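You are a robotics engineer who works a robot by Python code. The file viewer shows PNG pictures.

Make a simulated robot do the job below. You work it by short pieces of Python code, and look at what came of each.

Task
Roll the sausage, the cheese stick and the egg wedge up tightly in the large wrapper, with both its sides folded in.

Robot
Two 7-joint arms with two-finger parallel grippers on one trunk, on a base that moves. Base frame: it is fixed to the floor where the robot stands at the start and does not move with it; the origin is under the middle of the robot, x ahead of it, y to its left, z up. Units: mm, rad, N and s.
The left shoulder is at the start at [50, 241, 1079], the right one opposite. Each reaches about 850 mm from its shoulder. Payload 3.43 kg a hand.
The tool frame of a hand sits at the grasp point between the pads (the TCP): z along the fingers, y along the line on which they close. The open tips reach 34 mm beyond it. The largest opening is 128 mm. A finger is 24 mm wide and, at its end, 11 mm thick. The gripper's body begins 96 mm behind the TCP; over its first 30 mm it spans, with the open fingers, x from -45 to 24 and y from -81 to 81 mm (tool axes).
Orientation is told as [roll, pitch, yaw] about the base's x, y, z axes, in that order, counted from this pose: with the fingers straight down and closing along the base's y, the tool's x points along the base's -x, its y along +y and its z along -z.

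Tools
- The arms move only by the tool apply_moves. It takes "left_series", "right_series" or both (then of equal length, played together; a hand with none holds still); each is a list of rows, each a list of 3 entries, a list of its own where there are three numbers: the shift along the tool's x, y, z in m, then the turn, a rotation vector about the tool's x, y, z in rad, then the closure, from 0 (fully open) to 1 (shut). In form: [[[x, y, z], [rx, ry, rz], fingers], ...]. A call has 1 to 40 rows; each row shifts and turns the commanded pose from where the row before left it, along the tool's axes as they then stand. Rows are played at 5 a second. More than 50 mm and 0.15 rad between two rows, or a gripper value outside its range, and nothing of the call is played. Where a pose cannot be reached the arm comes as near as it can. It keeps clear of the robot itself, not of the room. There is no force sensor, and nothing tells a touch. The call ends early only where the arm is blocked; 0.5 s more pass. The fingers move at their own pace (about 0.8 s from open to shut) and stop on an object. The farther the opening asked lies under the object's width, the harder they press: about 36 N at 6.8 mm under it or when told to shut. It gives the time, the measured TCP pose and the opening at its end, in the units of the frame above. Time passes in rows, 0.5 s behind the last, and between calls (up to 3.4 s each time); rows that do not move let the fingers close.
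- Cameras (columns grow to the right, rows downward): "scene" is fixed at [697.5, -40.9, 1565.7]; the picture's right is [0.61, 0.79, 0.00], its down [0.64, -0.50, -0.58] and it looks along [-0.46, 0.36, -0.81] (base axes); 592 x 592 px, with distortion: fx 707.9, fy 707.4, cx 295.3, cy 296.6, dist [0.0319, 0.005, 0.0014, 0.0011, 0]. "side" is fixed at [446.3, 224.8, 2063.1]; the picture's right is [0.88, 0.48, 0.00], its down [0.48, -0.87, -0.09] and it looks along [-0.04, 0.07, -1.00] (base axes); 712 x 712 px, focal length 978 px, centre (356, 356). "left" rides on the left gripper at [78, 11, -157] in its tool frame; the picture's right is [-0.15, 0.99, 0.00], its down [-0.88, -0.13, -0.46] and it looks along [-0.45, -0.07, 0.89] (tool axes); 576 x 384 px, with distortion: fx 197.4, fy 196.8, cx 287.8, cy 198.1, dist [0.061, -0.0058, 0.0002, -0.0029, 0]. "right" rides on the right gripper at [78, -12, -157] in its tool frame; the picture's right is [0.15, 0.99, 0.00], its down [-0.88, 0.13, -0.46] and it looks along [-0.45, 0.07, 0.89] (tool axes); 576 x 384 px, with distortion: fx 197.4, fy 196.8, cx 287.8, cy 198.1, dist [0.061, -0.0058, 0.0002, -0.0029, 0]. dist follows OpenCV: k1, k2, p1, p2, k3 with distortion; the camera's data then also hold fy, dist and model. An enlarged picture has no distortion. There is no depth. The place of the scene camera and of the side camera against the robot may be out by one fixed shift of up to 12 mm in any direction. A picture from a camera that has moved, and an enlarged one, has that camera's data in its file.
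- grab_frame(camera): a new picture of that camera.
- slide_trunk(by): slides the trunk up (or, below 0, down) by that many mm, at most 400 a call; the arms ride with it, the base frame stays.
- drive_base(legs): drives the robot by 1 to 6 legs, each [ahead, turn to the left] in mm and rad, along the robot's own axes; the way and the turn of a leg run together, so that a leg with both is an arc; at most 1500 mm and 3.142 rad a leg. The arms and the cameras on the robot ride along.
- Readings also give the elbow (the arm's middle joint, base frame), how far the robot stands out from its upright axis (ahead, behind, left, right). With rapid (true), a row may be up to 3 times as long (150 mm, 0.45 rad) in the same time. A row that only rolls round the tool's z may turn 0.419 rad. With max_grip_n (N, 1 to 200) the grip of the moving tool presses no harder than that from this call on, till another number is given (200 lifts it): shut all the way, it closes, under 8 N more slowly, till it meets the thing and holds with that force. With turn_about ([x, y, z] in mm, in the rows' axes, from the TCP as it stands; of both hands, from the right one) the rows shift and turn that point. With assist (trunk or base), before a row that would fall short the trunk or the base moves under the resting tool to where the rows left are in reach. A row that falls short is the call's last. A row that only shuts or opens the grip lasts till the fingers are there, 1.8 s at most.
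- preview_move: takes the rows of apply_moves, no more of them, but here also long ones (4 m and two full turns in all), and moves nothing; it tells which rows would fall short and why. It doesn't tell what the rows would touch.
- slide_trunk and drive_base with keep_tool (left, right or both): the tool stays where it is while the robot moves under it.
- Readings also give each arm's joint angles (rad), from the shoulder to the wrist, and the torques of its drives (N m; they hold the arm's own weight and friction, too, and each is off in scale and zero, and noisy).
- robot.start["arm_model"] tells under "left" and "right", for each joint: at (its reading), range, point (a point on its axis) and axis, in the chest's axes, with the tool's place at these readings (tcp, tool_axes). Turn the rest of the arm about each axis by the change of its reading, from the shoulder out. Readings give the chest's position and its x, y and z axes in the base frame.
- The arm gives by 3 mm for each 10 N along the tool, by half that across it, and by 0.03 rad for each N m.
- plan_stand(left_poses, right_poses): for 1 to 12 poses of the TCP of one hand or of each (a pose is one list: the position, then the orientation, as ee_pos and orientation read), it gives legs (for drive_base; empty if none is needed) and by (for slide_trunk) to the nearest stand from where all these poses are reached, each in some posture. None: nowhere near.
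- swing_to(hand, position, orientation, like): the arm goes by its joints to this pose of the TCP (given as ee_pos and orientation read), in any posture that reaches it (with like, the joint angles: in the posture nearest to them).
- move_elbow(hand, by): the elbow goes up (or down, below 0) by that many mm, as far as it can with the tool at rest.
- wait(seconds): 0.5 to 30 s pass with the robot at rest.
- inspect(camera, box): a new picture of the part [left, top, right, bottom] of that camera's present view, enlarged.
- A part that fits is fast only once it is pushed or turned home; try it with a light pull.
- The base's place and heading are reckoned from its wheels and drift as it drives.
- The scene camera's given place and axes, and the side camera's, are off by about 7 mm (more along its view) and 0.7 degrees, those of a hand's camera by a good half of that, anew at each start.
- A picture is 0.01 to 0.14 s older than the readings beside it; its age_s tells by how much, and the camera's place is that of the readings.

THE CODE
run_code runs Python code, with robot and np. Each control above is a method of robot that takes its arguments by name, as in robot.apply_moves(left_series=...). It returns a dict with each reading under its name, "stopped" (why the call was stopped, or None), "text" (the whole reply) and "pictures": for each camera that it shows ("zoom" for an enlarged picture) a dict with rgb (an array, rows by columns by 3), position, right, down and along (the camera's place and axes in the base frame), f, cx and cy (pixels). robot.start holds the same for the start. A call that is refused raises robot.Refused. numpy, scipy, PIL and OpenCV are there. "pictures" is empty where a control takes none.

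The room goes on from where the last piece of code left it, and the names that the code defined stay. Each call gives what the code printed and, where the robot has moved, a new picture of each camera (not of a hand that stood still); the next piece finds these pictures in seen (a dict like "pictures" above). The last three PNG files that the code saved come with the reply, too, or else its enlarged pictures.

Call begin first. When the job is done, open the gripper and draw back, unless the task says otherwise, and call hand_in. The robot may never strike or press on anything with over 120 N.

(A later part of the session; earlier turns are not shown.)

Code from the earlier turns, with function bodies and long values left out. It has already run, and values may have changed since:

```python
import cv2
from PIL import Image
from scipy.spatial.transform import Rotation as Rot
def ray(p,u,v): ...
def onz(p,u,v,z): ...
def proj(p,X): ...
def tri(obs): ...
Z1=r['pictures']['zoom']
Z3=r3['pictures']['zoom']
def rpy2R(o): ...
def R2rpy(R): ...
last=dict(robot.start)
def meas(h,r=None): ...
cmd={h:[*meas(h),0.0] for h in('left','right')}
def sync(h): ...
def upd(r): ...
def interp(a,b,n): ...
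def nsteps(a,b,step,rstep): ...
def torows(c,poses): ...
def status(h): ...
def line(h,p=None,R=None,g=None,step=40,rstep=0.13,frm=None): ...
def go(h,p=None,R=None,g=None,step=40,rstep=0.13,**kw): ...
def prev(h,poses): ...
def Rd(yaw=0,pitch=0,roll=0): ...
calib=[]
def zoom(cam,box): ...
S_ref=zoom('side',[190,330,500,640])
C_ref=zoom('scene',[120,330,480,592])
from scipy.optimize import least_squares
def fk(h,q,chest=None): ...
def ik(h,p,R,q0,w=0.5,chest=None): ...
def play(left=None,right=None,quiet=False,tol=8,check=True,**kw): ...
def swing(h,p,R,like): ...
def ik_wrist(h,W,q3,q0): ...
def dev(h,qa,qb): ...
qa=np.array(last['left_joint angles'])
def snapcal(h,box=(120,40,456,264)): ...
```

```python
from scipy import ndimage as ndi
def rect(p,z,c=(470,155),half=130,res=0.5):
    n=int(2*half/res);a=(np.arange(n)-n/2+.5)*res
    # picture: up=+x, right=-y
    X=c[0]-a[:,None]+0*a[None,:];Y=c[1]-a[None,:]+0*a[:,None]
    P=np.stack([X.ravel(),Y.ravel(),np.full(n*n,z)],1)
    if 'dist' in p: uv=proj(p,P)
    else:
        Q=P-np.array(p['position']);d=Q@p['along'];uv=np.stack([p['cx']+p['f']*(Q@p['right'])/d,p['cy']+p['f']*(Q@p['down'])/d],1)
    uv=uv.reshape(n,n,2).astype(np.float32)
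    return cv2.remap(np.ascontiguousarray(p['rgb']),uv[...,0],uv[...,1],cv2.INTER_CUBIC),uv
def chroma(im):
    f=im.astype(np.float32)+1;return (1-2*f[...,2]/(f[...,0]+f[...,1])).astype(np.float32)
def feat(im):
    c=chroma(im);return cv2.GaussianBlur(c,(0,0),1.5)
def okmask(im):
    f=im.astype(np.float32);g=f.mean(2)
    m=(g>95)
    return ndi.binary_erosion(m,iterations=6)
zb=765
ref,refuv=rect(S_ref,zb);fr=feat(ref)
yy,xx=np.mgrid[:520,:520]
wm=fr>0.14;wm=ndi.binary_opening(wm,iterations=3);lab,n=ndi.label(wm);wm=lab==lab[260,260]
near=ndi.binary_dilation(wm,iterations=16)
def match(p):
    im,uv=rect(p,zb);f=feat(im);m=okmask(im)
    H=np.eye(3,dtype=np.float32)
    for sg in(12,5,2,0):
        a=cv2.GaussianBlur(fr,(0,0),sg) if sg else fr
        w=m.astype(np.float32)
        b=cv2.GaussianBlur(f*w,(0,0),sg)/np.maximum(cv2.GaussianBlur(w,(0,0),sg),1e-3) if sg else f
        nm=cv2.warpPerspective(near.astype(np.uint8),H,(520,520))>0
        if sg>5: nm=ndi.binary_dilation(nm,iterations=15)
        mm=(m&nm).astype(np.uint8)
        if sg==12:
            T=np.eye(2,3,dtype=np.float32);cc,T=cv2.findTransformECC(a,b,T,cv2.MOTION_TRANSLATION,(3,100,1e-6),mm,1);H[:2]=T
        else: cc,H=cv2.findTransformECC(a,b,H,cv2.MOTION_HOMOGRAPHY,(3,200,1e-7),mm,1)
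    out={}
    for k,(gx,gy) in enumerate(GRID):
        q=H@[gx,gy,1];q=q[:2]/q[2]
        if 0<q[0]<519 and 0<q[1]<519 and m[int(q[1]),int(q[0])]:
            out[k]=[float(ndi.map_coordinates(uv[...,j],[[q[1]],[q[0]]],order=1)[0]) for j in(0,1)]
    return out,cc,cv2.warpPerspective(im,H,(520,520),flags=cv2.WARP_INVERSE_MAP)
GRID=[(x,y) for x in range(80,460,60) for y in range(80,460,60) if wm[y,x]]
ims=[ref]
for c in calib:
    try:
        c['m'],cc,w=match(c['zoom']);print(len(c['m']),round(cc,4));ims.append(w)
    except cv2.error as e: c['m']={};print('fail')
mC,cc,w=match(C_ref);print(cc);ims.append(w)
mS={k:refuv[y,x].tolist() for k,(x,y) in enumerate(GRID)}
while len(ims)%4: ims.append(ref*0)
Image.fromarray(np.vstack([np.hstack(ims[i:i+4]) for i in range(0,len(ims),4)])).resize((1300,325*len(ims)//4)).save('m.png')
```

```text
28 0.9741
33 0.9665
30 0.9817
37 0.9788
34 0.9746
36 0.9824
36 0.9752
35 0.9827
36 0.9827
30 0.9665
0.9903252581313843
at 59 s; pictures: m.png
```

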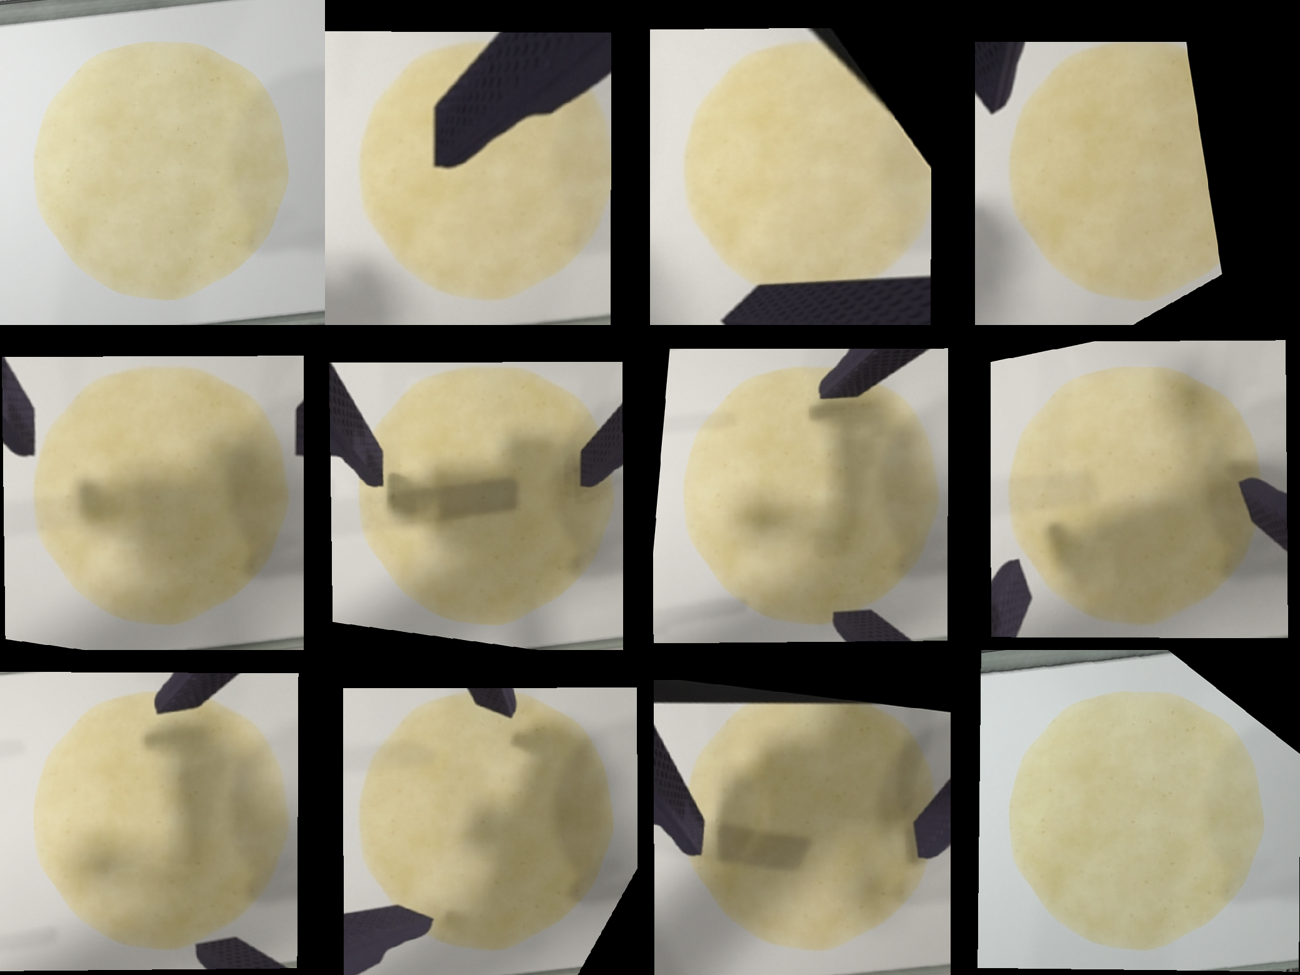

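```python
def camR(p): 
    M=np.stack([p['right'],p['down'],p['along']],1).astype(float);u,_,vt=np.linalg.svd(M);return u@vt
def corr(p,d,wd=None):
    R=camR(p);q=dict(p)
    pos=np.array(p['position'],float)+R@d[:3];R=R@Rot.from_rotvec(d[3:]).as_matrix()
    if wd is not None:
        E=Rot.from_rotvec(wd[3:]).as_matrix();pos=pos+wd[:3];R=E@R
    q['position']=pos;q['right'],q['down'],q['along']=R.T;return q
def onz_v(p,uv,z):
    uv=np.array(uv,float);d=np.array(p['along'])+((uv[:,:1]-p['cx'])/p['f'])*np.array(p['right'])+((uv[:,1:]-p['cy'])/p['f'])*np.array(p['down'])
    o=np.array(p['position']);return o+d*((z-o[2])/d[:,2:])
def fitcal(views):
    n=len(views)
    def f(x,full=False):
        z=x[0];dl=x[1:7];ds=x[7:13];dc=x[13:19];res=[]
        G=onz_v(corr(S_ref,ds),[mS[k] for k in range(len(GRID))],z)[:,:2]
        ks=list(mC);res.append(((onz_v(corr(C_ref,dc),[mC[k] for k in ks],z)[:,:2]-G[ks])/1.0).ravel())
        for i,c in enumerate(views):
            ks=list(c['m']);w=x[19+6*i:25+6*i]
            res.append(((onz_v(corr(c['zoom'],dl,w),[c['m'][k] for k in ks],z)[:,:2]-G[ks])/(3 if c['pose'][0][2]>960 else 1.2)).ravel())
        if full: return res,G
        pri=[dl[:3]/3,dl[3:]/.006,ds[:3]/8,ds[3:]/.01,dc[:3]/8,dc[3:]/.01]+[x[19+6*i:25+6*i]/np.array([.4,.4,.4,.0015,.0015,.0015]) for i in range(n)]
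        return np.concatenate(res+pri)
    x0=np.zeros(19+6*n);x0[0]=765
    s=least_squares(f,x0,x_scale='jac');C=np.linalg.inv(s.jac.T@s.jac)
    return s.x,np.sqrt(np.diag(C)),f(s.x,True)
x,sd,(res,G)=fitcal(calib)
np.set_printoptions(suppress=True,linewidth=150)
print('z',x[0],sd[0]);print('left',x[1:7].round(4),sd[1:7].round(4));print('side',x[7:13].round(4));print('scene',x[13:19].round(4))
print([round(float(np.sqrt((r**2).mean())),2) for r in res]);print(x[19:].reshape(-1,6).round(3))
CAL={'left':x[1:7],'side':x[7:13],'scene':x[13:19],'right':np.zeros(6)};ZB=x[0]
im,_=rect(corr(S_ref,CAL['side']),ZB);m=feat(im)>0.14;m=ndi.binary_opening(m,iterations=3);lab,n=ndi.label(m);m=lab==lab[260,260]
cy,cx=ndi.center_of_mass(m);print('centre',470-(cy-259.5)/2,155-(cx-259.5)/2,'R',np.sqrt(m.sum()/np.pi)/2)
for uv in[(252,44),(658,211),(45,536),(458,709)]: print(onz(corr(S_ref,CAL['side']),*uv,ZB).round(1))
print(tri([(corr(Z1,CAL['side']),18,552),(corr(Z3,CAL['scene']),1,446)]))
print(tri([(corr(Z1,CAL['side']),658,211),(corr(Z3,CAL['scene']),584,387)]))
```

```text
z 792.8096795330638 1.803204028052287
left [ 1.9352 -1.4121  3.5928 -0.0013  0.0077  0.0006] [0.7231 0.9764 1.4728 0.0026 0.0025 0.0027]
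side [ 3.4432  2.8395  3.3547 -0.0047  0.0037  0.001 ]
scene [ 3.4163  0.5181 -0.1304 -0.0017  0.0055  0.0098]
[0.06, 0.06, 0.09, 0.09, 0.17, 0.19, 0.16, 0.13, 0.22, 0.09, 0.19]
[[ 0.015  0.021 -0.008  0.    -0.    -0.   ]
 [-0.033  0.072 -0.042  0.     0.     0.   ]
 [-0.158  0.052 -0.087  0.     0.001 -0.   ]
 [ 0.042 -0.336 -0.016 -0.002 -0.     0.   ]
 [ 0.202  0.065  0.238  0.    -0.001  0.001]
 [-0.31  -0.213 -0.044 -0.001  0.001 -0.   ]
 [ 0.312 -0.244 -0.215 -0.001 -0.001  0.   ]
 [-0.093  0.063  0.066  0.     0.    -0.001]
 [ 0.217  0.194  0.005  0.001 -0.001  0.   ]
 [-0.211  0.322  0.114  0.001  0.001 -0.   ]]
centre 475.9345061183502 154.12549906463343 R 99.12772449706068
[336.8 288.6 792.8]
[582.8 316.3 792.8]
[369.4  -6.8 792.8]
[615.8  21.  792.8]
(array([359.71559507, -24.35855816, 774.30004708]), [1.0, 1.0])
(array([582.76250448, 316.29604992, 788.81081571]), [0.5, 0.5])
at 59 s; pictures: none, as the robot has not moved
```

```python
def tq(h): return np.array(last[h+'_joint torques'])
def jac(h):
    p,R,pts,ax=fk(h,last[h+'_joint angles']);return np.vstack([np.cross(ax,p-pts).T/1000,ax.T])
go('left',[400,265,870],Rd(0),g=1)
go('left',[400,265,836],step=10)
t0=None
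for z in np.arange(834,817,-1.0):
    go('left',[400,265,z],quiet=True)
    if t0 is None: t0=tq('left')
    J=jac('left');F=np.linalg.lstsq(J[:3].T,tq('left')-t0,rcond=None)[0]
    p,_=meas('left');print(z,p,round(p[2]-z,1),last['left_orientation'],tq('left'),F.round(1))
    if p[2]-z>2.8 or abs(F[2])>14: break
```

```text
left pos [396.4 265.2 868.6] rpy [-0.005 -0.003 -0.002] gap 0.0 err [-3.6  0.2 -1.4] [-0.005 -0.003 -0.002]
left pos [399.  264.4 836.2] rpy [-0.002  0.002 -0.002] gap 0.0 err [-1.  -0.6  0.2] [-0.002  0.002 -0.002]
834.0 [400.9 265.1 833.4] -0.6 [-0.002, 0.002, -0.002] [ 7.37 -2.95  7.48 -0.05 -0.08 -0.01  0.06] [0. 0. 0.]
833.0 [399.8 265.5 831.5] -1.5 [-0.002, 0.002, -0.002] [ 7.57 -2.9   7.57 -0.25 -0.08  0.02  0.06] [0.3 0.2 0.3]
832.0 [400.7 265.4 831.8] -0.2 [-0.002, 0.002, -0.002] [ 7.57 -2.2   7.33 -0.28 -0.04  0.02 -0.01] [-0.2  1.5  0.6]
831.0 [400.4 266.3 830.3] -0.7 [-0.002, 0.001, -0.002] [ 7.51 -2.18  7.31 -0.04 -0.09 -0.04  0.06] [-0.7  1.5  0.8]
830.0 [399.9 265.3 828.6] -1.4 [-0.002, 0.002, -0.002] [ 7.64 -2.89  7.25 -0.44 -0.07  0.03  0.03] [ 0.6  0.6 -0.2]
829.0 [399.9 265.3 828.6] -0.4 [-0.002, 0.002, -0.002] [ 7.72 -3.15  7.3  -0.13 -0.02 -0.05  0.06] [0.  0.1 0.4]
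828.0 [400.6 265.1 827.9] -0.1 [-0.002, 0.002, -0.002] [ 7.55 -3.37  7.41 -0.15 -0.04  0.    0.06] [ 0.4 -0.5 -0.2]
827.0 [400.4 264.3 826.9] -0.1 [-0.002, 0.002, -0.002] [ 7.63 -3.32  7.36 -0.24 -0.08  0.01  0.06] [ 0.6 -0.3 -0.2]
826.0 [401.  265.9 825.6] -0.4 [-0.002, 0.002, -0.002] [ 7.59 -3.19  7.22  0.04 -0.07 -0.03  0.1 ] [-0.2 -0.1  0.1]
825.0 [401.1 265.9 825.3] 0.3 [-0.002, 0.001, -0.002] [ 6.96 -3.08  6.67  0.11 -0.17  0.15  0.09] [ 0.1 -0.2 -2. ]
824.0 [401.1 265.8 825.3] 1.3 [0.0, 0.001, -0.002] [ 6.29 -3.28  6.25 -0.19 -0.13  0.27  0.08] [ 1.1 -0.6 -4.5]
823.0 [401.1 265.8 825.3] 2.3 [0.0, 0.001, -0.002] [ 5.78 -3.42  5.73 -0.35 -0.16  0.38  0.04] [ 1.8 -0.9 -6.6]
822.0 [401.1 265.8 825.3] 3.3 [0.0, 0.001, -0.002] [ 5.24 -3.71  5.3  -0.27 -0.14  0.54  0.04] [ 2.1 -1.6 -8.6]
at 67 s; pictures: scene, left, side
```

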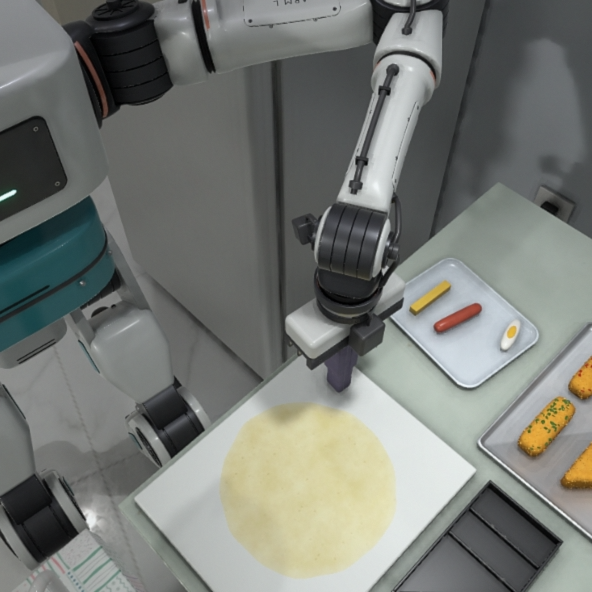

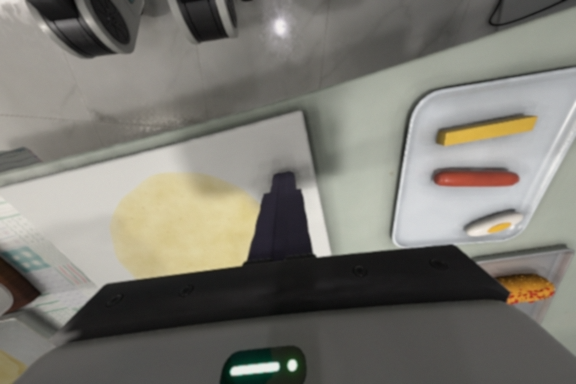

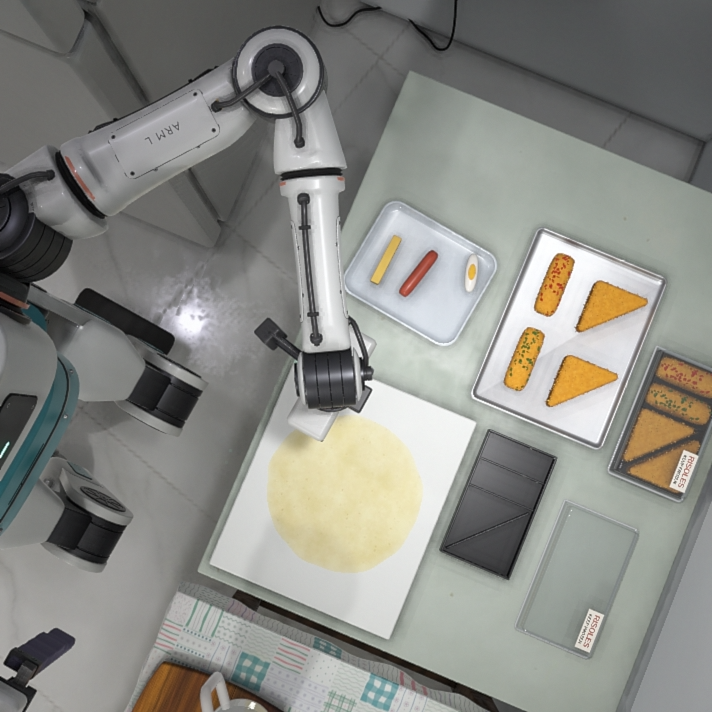

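```python
go('left',[400,265,826],quiet=True)
a=zoom('scene',[290,340,390,440])
b=zoom('left',[220,150,340,230])
print(proj(corr(a,CAL['scene']),[meas('left')[0]+[12,-11,-34],meas('left')[0]+[12,11,-34],meas('left')[0]+[-12,-11,-34]]))
print(proj(corr(b,CAL['left']),[meas('left')[0]+[-12,-11,-34],meas('left')[0]+[-12,11,-34]]))
go('left',[400,265,860],quiet=True)
go('left',g=0.7)
c=zoom('scene',[280,300,400,420])
```

```text
[[287.68896594 321.04094872]
 [368.15670122 262.4610301 ]
 [213.26848026 240.6624586 ]]
[[248.95640772 109.38513948]
 [353.03722391  94.70041039]]
left pos [401.  264.2 860.4] rpy [-0.002  0.001 -0.002] gap 37.9 err [ 1.  -0.8  0.4] [-0.002  0.001 -0.002]
at 69 s; pictures: scene, left, side, 113_zoom.png, 114_zoom.png, 119_zoom.png
```

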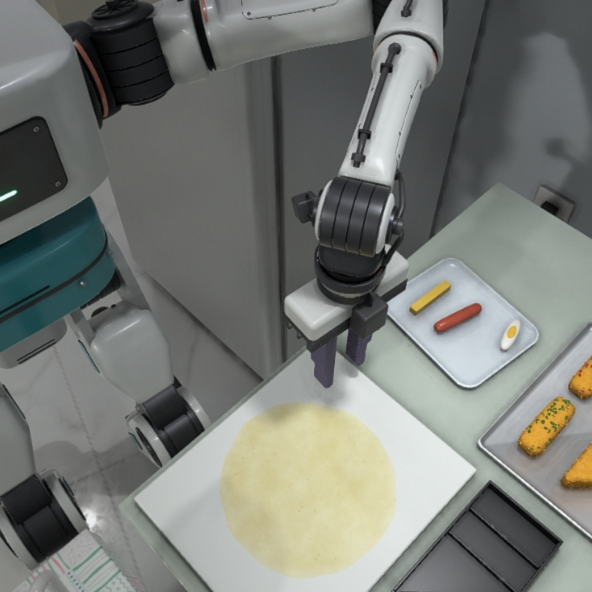

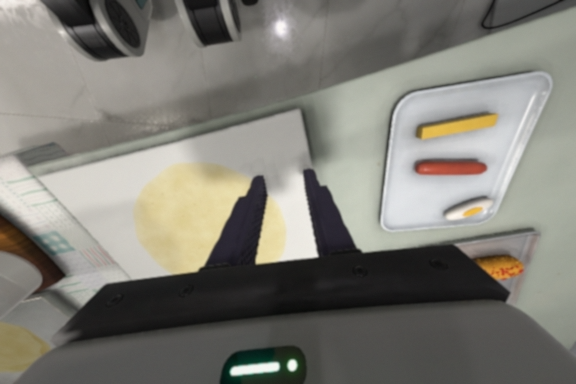

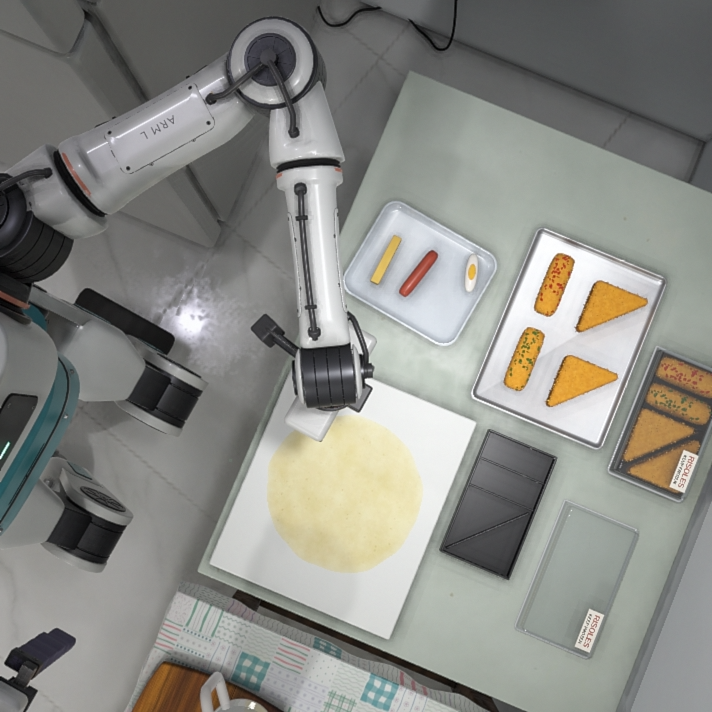

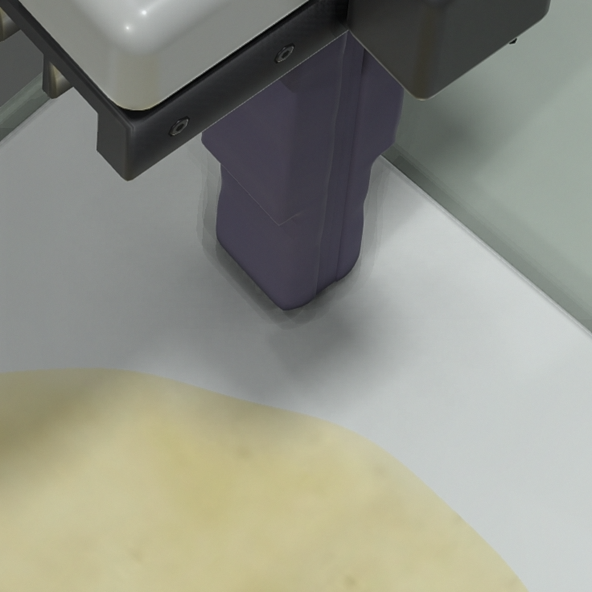

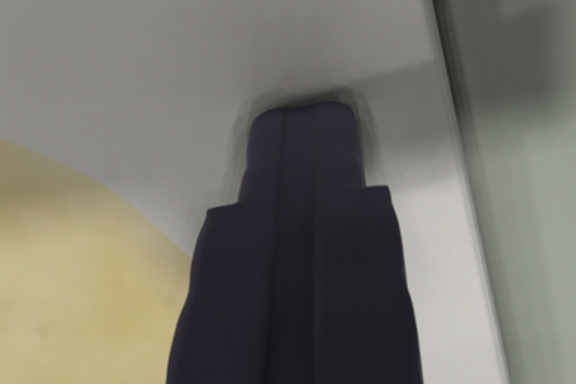

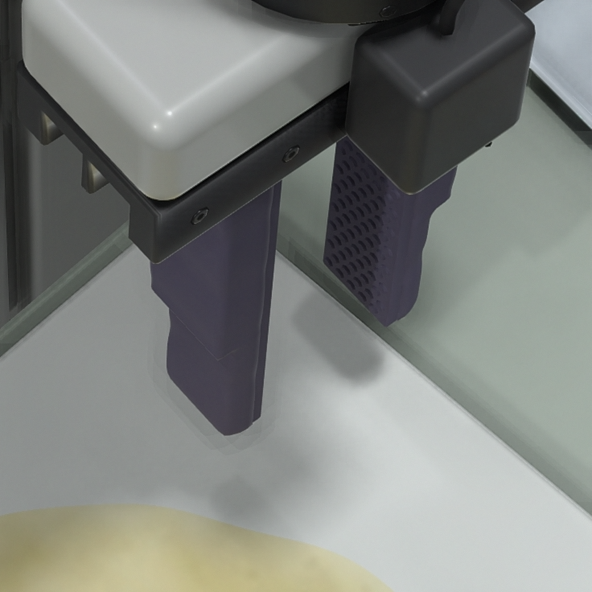

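```python
ZB=791.3;ZT=825.3
def force(h,t0):
    J=jac(h);return np.linalg.lstsq(J[:3].T,tq(h)-t0,rcond=None)[0]
def Z(cam,box): return corr(zoom(cam,box),CAL[cam])
go('left',[476,225,850],Rd(0),g=1)
go('left',[476,225,833],step=8)
t0=None
for z in np.arange(831,821,-0.7):
    go('left',[476,225,z],quiet=True)
    if t0 is None: t0=tq('left')
    F=force('left',t0);p,_=meas('left');print(round(z,1),p,round(p[2]-z,1),F.round(1))
    if F[2]<-5: break
a=Z('scene',[320,400,420,500])
go('left',[476,225,850],step=8)
```

```text
left pos [474.9 226.2 851.6] rpy [-0.001  0.006 -0.001] gap 0.0 err [-1.1  1.2  1.6] [-0.001  0.006 -0.001]
left pos [475.5 225.5 833.7] rpy [-0.001  0.002 -0.003] gap 0.0 err [-0.5  0.5  0.7] [-0.001  0.002 -0.003]
831.0 [475.2 224.6 830.8] -0.2 [0. 0. 0.]
830.3 [476.3 225.6 831.9] 1.6 [-1.3  1.7  1.6]
829.6 [476.3 225.8 831.9] 2.3 [-2.   2.   2.2]
828.9 [477.3 224.1 830.5] 1.6 [-1.1 -0.2  1.5]
828.2 [474.9 226.3 827.1] -1.1 [-1.5  1.7  1.8]
827.5 [476.  225.6 828. ] 0.5 [-0.2  0.1  0.4]
826.8 [476.1 225.5 827.8] 1.0 [-0.4  0.4 -0.9]
826.1 [475.5 225.8 827.8] 1.7 [-2.8  2.   1.3]
825.4 [475.7 225.7 827.7] 2.3 [-0.9  0.2 -3.3]
824.7 [475.7 225.6 827.7] 3.0 [ 0.5 -0.7 -5.2]
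left pos [475.7 224.7 851.8] rpy [-0.004  0.002 -0.001] gap 0.0 err [-0.3 -0.3  1.8] [-0.004  0.002 -0.001]
at 76 s; pictures: scene, left, side, 145_zoom.png
```

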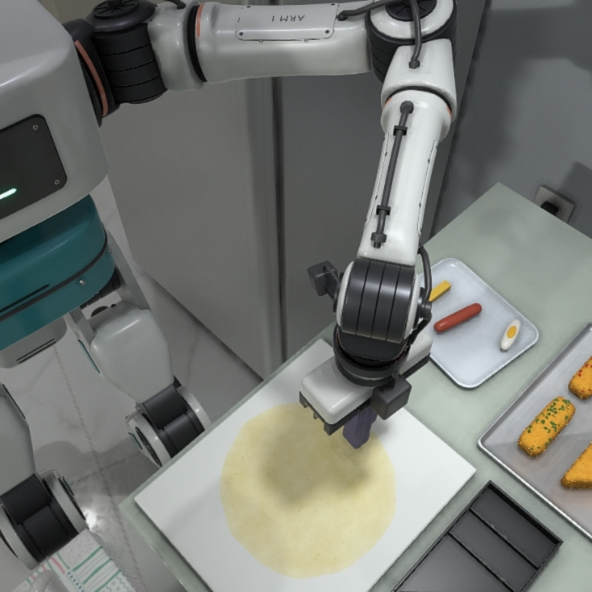

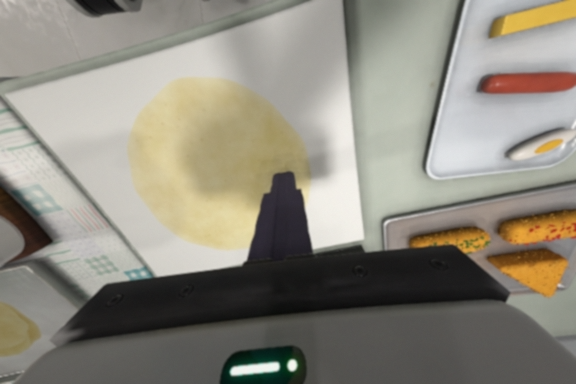

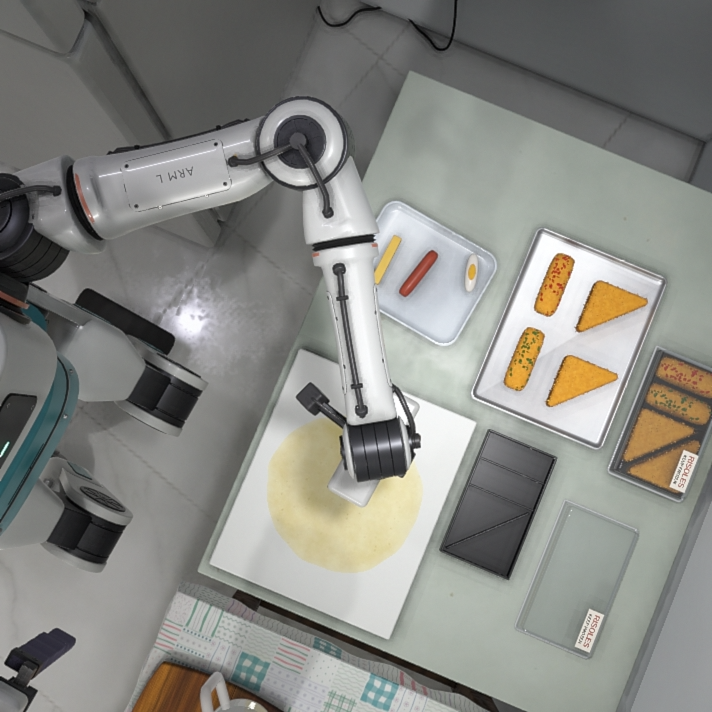

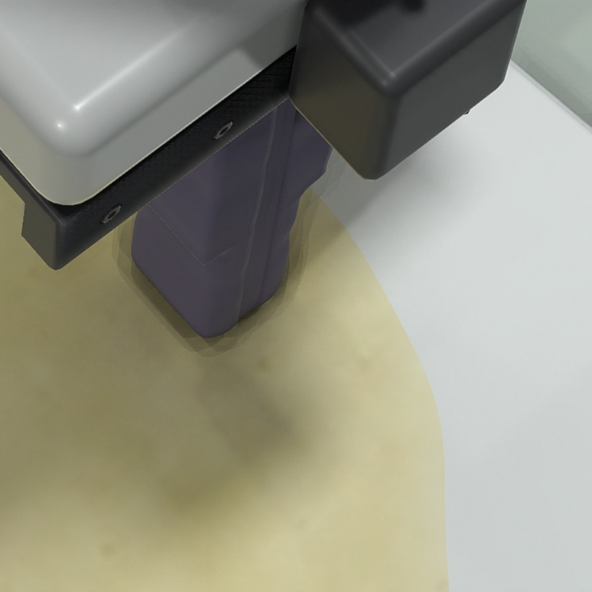

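```python
from PIL import ImageDraw
def topview(p,z=792.5,c=(476,154),half=130,res=0.4,name='top.png',grid=20,marks=()):
    im,_=rect(p,z,c,half,res);I=Image.fromarray(im);d=ImageDraw.Draw(I,'RGBA');n=im.shape[0]
    f=lambda x,y:(n/2-(y-c[1])/res-.5,n/2-(x-c[0])/res-.5)
    for x in np.arange(np.ceil((c[0]-half)/grid)*grid,c[0]+half,grid):
        v=f(x,0)[1];d.line([(0,v),(n,v)],fill=(0,0,255,45));d.text((1,v-10),'%d'%x,fill=(0,0,255,255))
    for y in np.arange(np.ceil((c[1]-half)/grid)*grid,c[1]+half,grid):
        u=f(0,y)[0];d.line([(u,0),(u,n)],fill=(0,0,255,45));d.text((u+1,1),'%d'%y,fill=(0,0,255,255))
    for x,y in marks:
        u,v=f(x,y);d.ellipse([u-3,v-3,u+3,v+3],outline=(255,0,0,255))
    if name: I.save(name)
    return I
def outline(p,z=792.5,c=(476,154),half=130):
    im,_=rect(p,z,c,half,0.5);m=feat(im)>0.14;m=ndi.binary_opening(m,iterations=3);lab,n=ndi.label(m)
    m=lab==np.argmax(np.bincount(lab.ravel())[1:])+1
    cs,_=cv2.findContours(m.astype(np.uint8),cv2.RETR_EXTERNAL,cv2.CHAIN_APPROX_NONE);k=cs[0][:,0,:];n=im.shape[0]
    return np.stack([c[0]-(k[:,1]-n/2+.5)*.5,c[1]-(k[:,0]-n/2+.5)*.5],1)
O=outline(corr(S_ref,CAL['side']));print(O.min(0),O.max(0))
for x in(464,476,488): print(x,O[abs(O[:,0]-x)<1][:,1].max())
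def G_(gap): return 1-gap/128
ye=O[abs(O[:,0]-476)<6][:,1].max()
gap=26
yc=ye-5-gap/2
go('left',[476,yc,850],g=G_(gap))
go('left',[476,yc,832],step=8);t0=tq('left')
go('left',[476,yc,826],step=3);print(force('left',t0).round(1))
a=Z('left',[200,120,380,240])
rows=[(np.array([476,yc-(gap-g)/2,826.]),Rd(0),G_(g)) for g in(22,18,14,10)]
play(left=rows);print(force('left',t0).round(1))
b=Z('left',[200,120,380,240])
c=Z('scene',[320,390,420,490])
```

```text
[373.75  55.25] [573.75 252.25]
464 251.25
476 252.25
488 251.75
left pos [476.3 235.3 850.2] rpy [-0.004  0.002 -0.001] gap 25.8 err [0.3 1.1 0.2] [-0.004  0.002 -0.001]
left pos [475.9 234.7 833.3] rpy [-0.004  0.002 -0.001] gap 25.8 err [-0.1  0.4  1.3] [-0.004  0.002 -0.001]
left pos [475.1 234.  827.2] rpy [-0.004  0.002  0.001] gap 25.8 err [-0.9 -0.2  1.2] [-0.004  0.002  0.001]
[ 1.4 -1.4 -2.2]
left pos [477.3 227.9 828.2] rpy [ 0.001 -0.001  0.   ] gap 8.0 err [1.3 1.7 2.2] [ 0.001 -0.001  0.   ]
[ 0.3 -1.5 -2. ]
at 80 s; pictures: scene, left, side, 155_zoom.png, 158_zoom.png, 159_zoom.png
```

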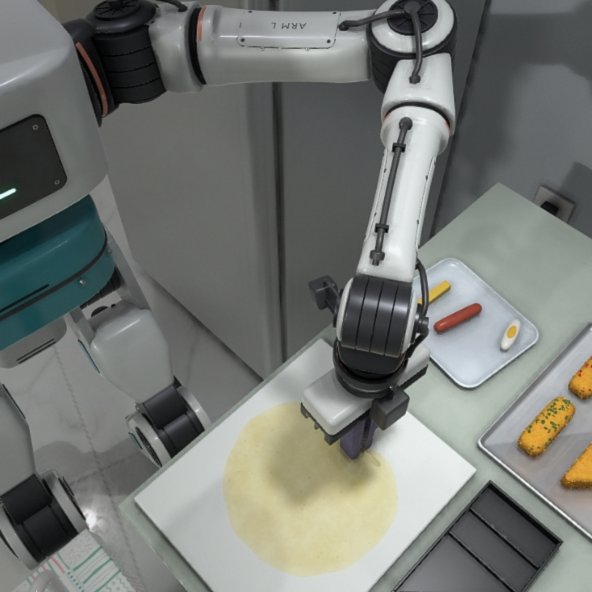

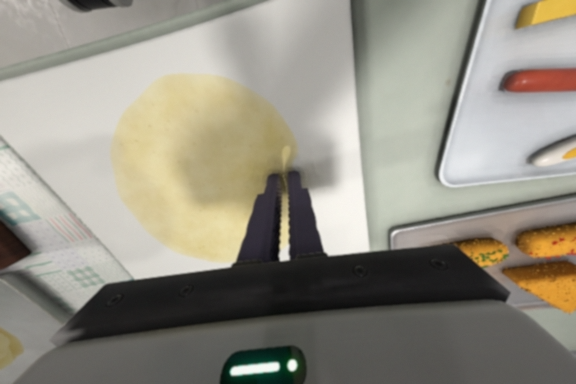

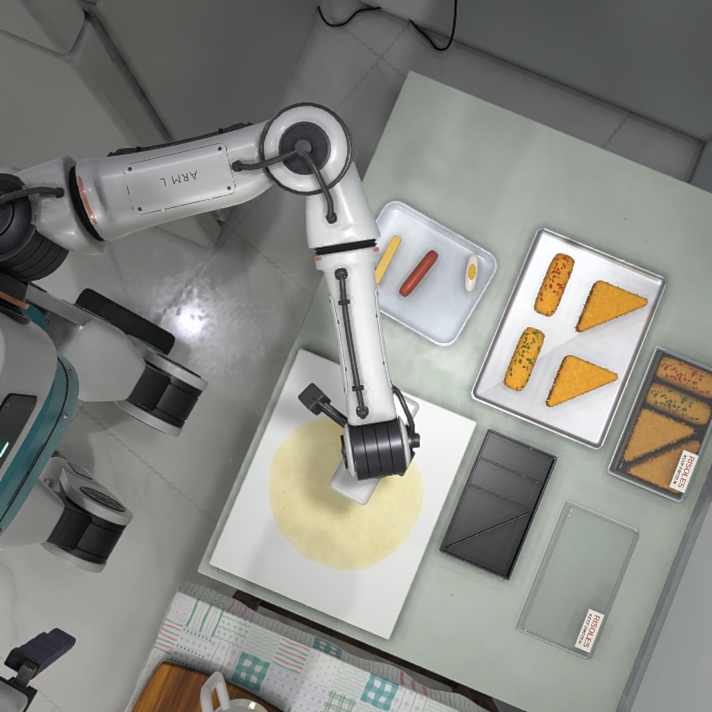

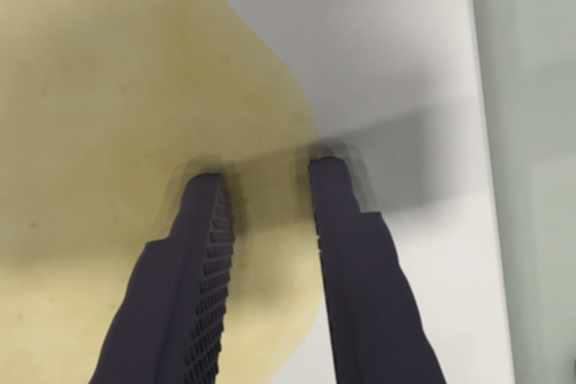

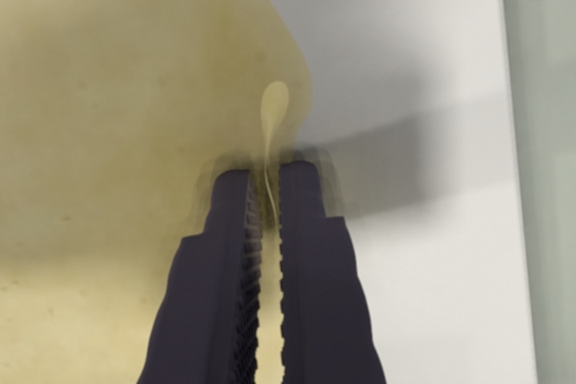

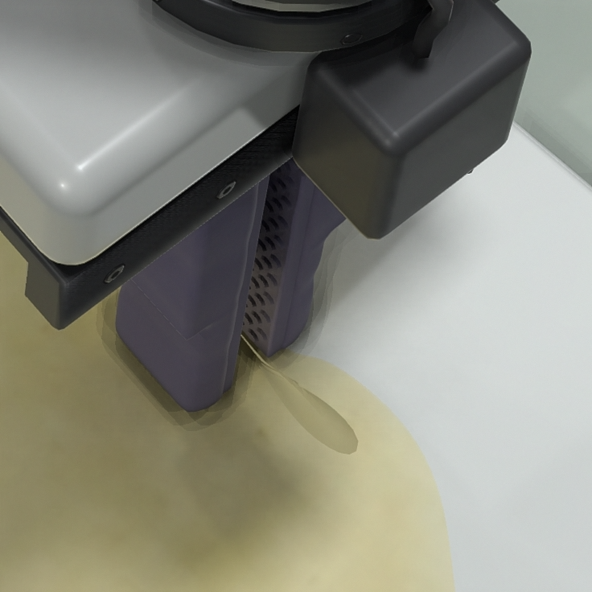

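```python
go('left',g=G_(2.5),max_grip_n=12)
p0=cmd['left'][0].copy()
go('left',p0+[0,-8,25],step=6)
b=Z('left',[180,100,390,240])
c=Z('scene',[290,370,430,510])
```

```text
left pos [477.3 227.6 828.2] rpy [ 0.001 -0.003 -0.002] gap 3.3 err [1.3 1.3 2.2] [ 0.001 -0.003 -0.002]
left pos [475.  218.7 851.5] rpy [ 0.001 -0.003 -0.002] gap 3.1 err [-1.   0.4  0.5] [ 0.001 -0.003 -0.002]
at 82 s; pictures: scene, left, side, 165_zoom.png, 166_zoom.png
```

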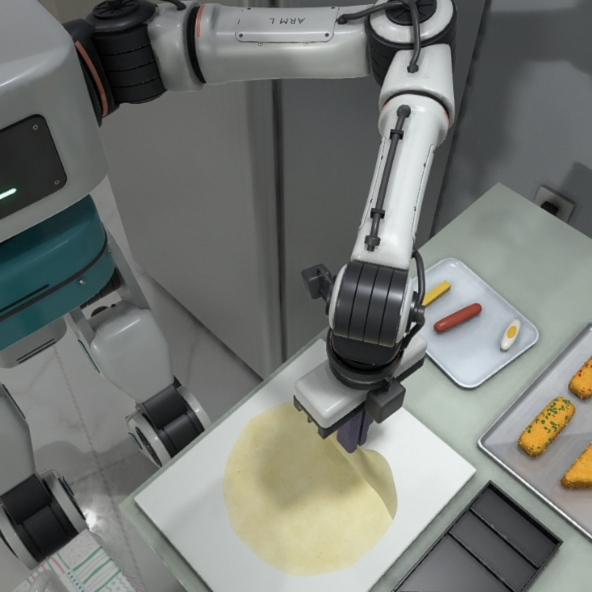

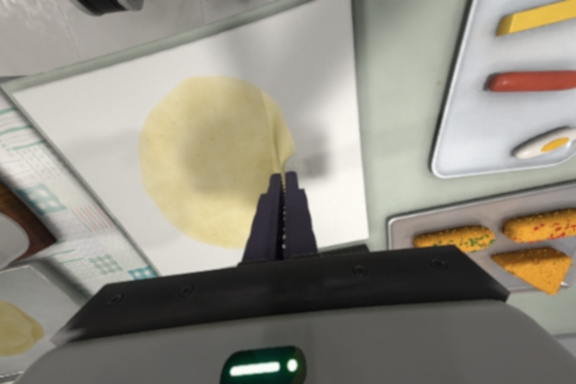

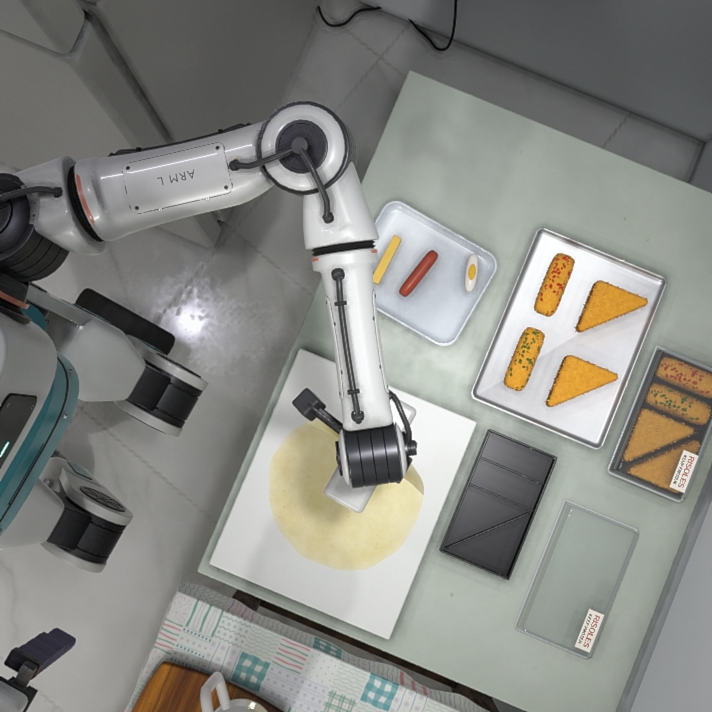

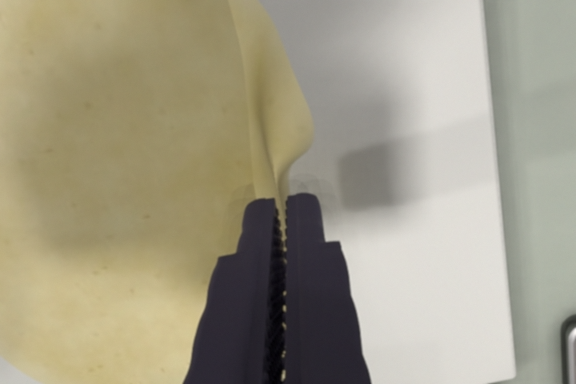

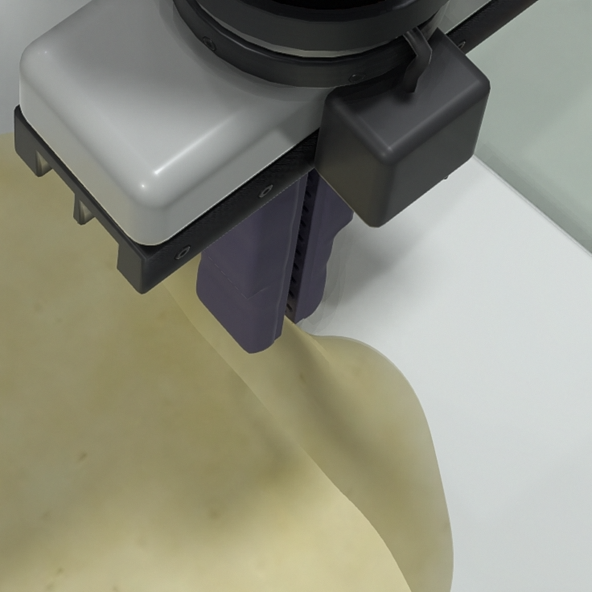

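```python
go('left',p0+[0,2,6],step=6)
go('left',g=G_(24))
go('left',p0+[0,2,45],step=10)
go('left',g=0)
b=Z('left',[170,70,410,230])
c=Z('scene',[290,370,430,510])
topview(Z('left',[120,40,456,264]));
```

```text
left pos [476.1 227.2 832.8] rpy [-0.001 -0.003 -0.002] gap 3.1 err [ 0.1 -1.1  0.8] [-0.001 -0.003 -0.002]
left pos [474.6 228.7 831.8] rpy [-0.001 -0.003 -0.002] gap 24.0 err [-1.4  0.4 -0.2] [-0.001 -0.003 -0.002]
left pos [475.2 227.8 871.9] rpy [-0.001 -0.003 -0.002] gap 24.0 err [-0.8 -0.4  0.9] [-0.001 -0.003 -0.002]
left pos [475.1 227.7 871.8] rpy [-0.001 -0.003 -0.002] gap 127.7 err [-0.9 -0.6  0.8] [-0.001 -0.003 -0.002]
at 87 s; pictures: scene, left, side, top.png
```

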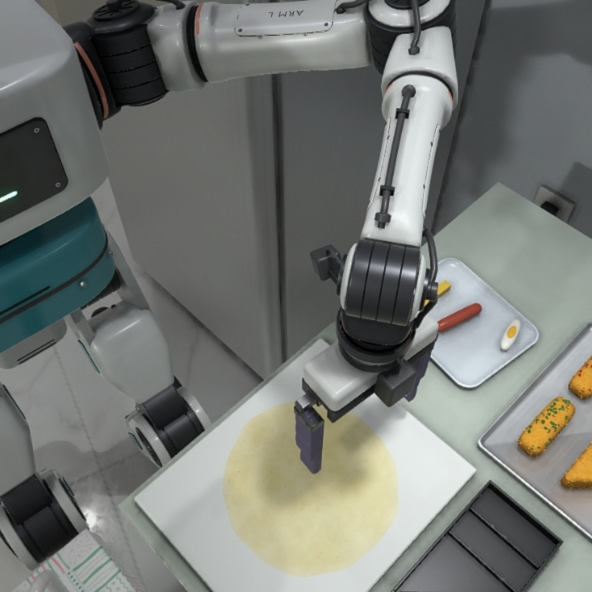

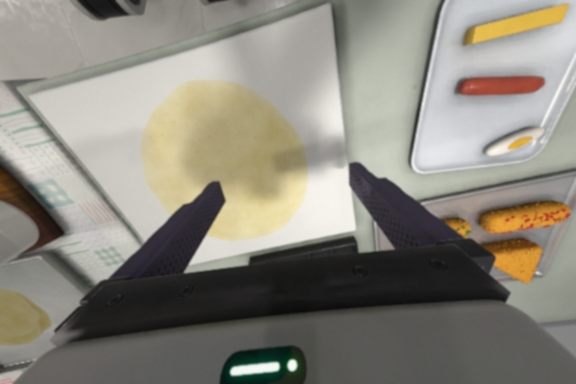

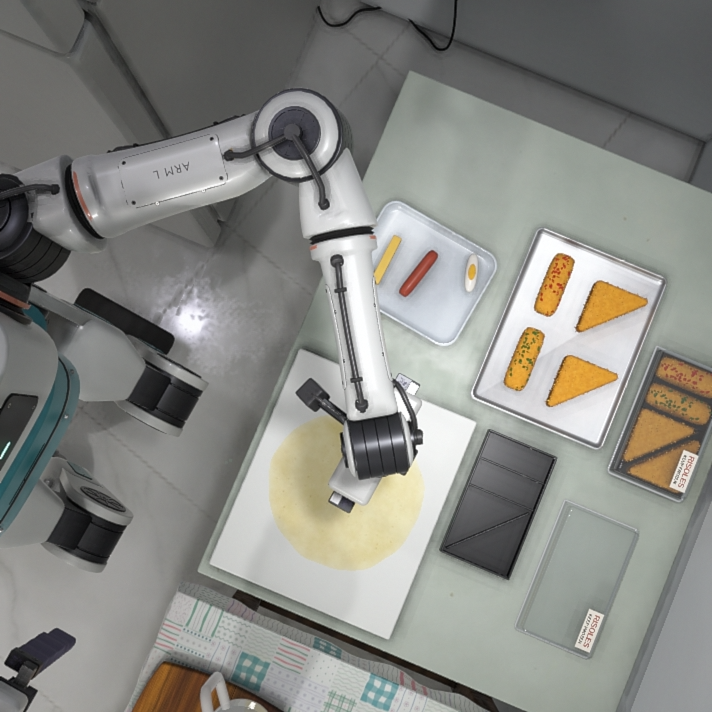

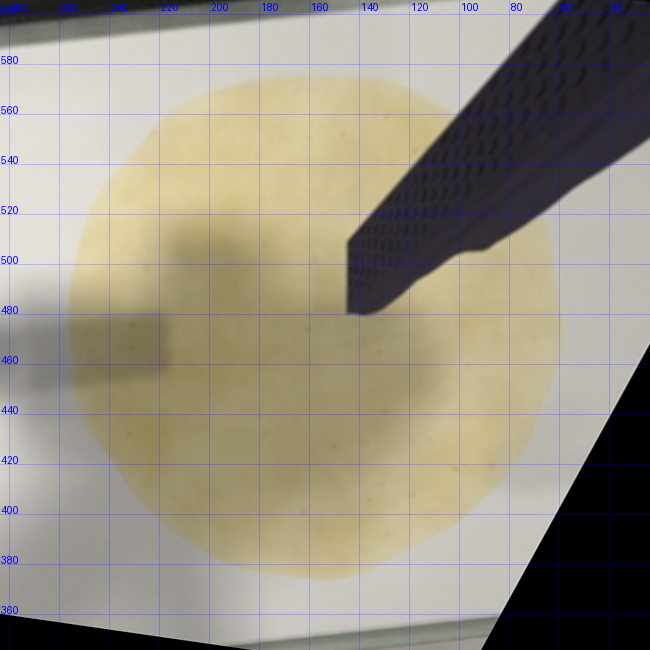

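```python
def TP(tip,R,g): return (np.array(tip,float)-34*R[:,2],R,g)
def tipof(h,m=False):
    p,R=meas(h) if m else cmd[h][:2];return p+34*R[:,2]
def via(h,poses,step=8,rstep=0.1):
    out=[];a=cmd[h]
    for b in poses:
        n=nsteps(a,b,step,rstep);seg=interp(a,b,n)
        # straight line for the tip
        ta=a[0]+34*a[1][:,2];tb=b[0]+34*b[1][:,2]
        out+=[(ta+(tb-ta)*(i+1)/n-34*s[1][:,2],s[1],s[2]) for i,s in enumerate(seg)];a=b
    return out
def mv(h,*poses,step=8,rstep=0.1,**kw): return play(**{h:via(h,poses,step,rstep)},**kw)
def pinch(h,pt,inward,R,gap=22,zc=792.0,final=2.5,force_n=12):
    # pt: xy of the inner pad; inward: unit xy
    pt=np.array(pt,float);n=np.array(inward,float)
    c=lambda g,z:[*(pt-n*g/2),z]
    mv(h,TP(c(gap,zc+25),R,G_(gap)),step=35,quiet=True)
    mv(h,TP(c(gap,zc+6),R,G_(gap)),step=8,quiet=True);t0=tq(h)
    mv(h,TP(c(gap,zc),R,G_(gap)),step=3);print('F',force(h,t0).round(1))
    gs=list(np.arange(gap-4,5,-4))+[final]
    play(**{h:[TP(c(g,zc),R,G_(g)) for g in gs]+[TP(c(final,zc),R,G_(final))]},max_grip_n=force_n)
pinch('left',[476,230],[0,-1],Rd(0),gap=22)
b=Z('left',[200,120,380,240])
yf=200;arc=[]
for a in np.radians([30,60,90,115,135,150]):
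    tilt=max(0,(a-1.0))*0.48
    arc.append(TP([476,yf+29*np.cos(a),793+29*np.sin(a)],Rd(0,0,tilt),G_(2.5)))
print(Rd(0,0,.5)[:,2])
mv('left',*arc)
b=Z('left',[180,100,390,240])
c=Z('scene',[250,390,400,540])
```

```text
left pos [475.9 241.6 826.8] rpy [-0.003 -0.004 -0.004] gap 70.9 err [-0.1  0.6  0.8] [-0.003 -0.004 -0.004]
F [ 0.   0.1 -2.8]
left pos [476.  231.  827.6] rpy [-0.003 -0.004 -0.002] gap 37.8 err [ 0.  -0.2  1.6] [-0.003 -0.004 -0.002]
[ 0.          0.47942554 -0.87758256]
left pos [476.6 152.  831.5] rpy [ 0.779 -0.003  0.004] gap 1.8 err [ 0.6  0.9 -0.3] [ 0.002 -0.003  0.004]
at 97 s; pictures: scene, left, side, 188_zoom.png, 191_zoom.png, 192_zoom.png
```

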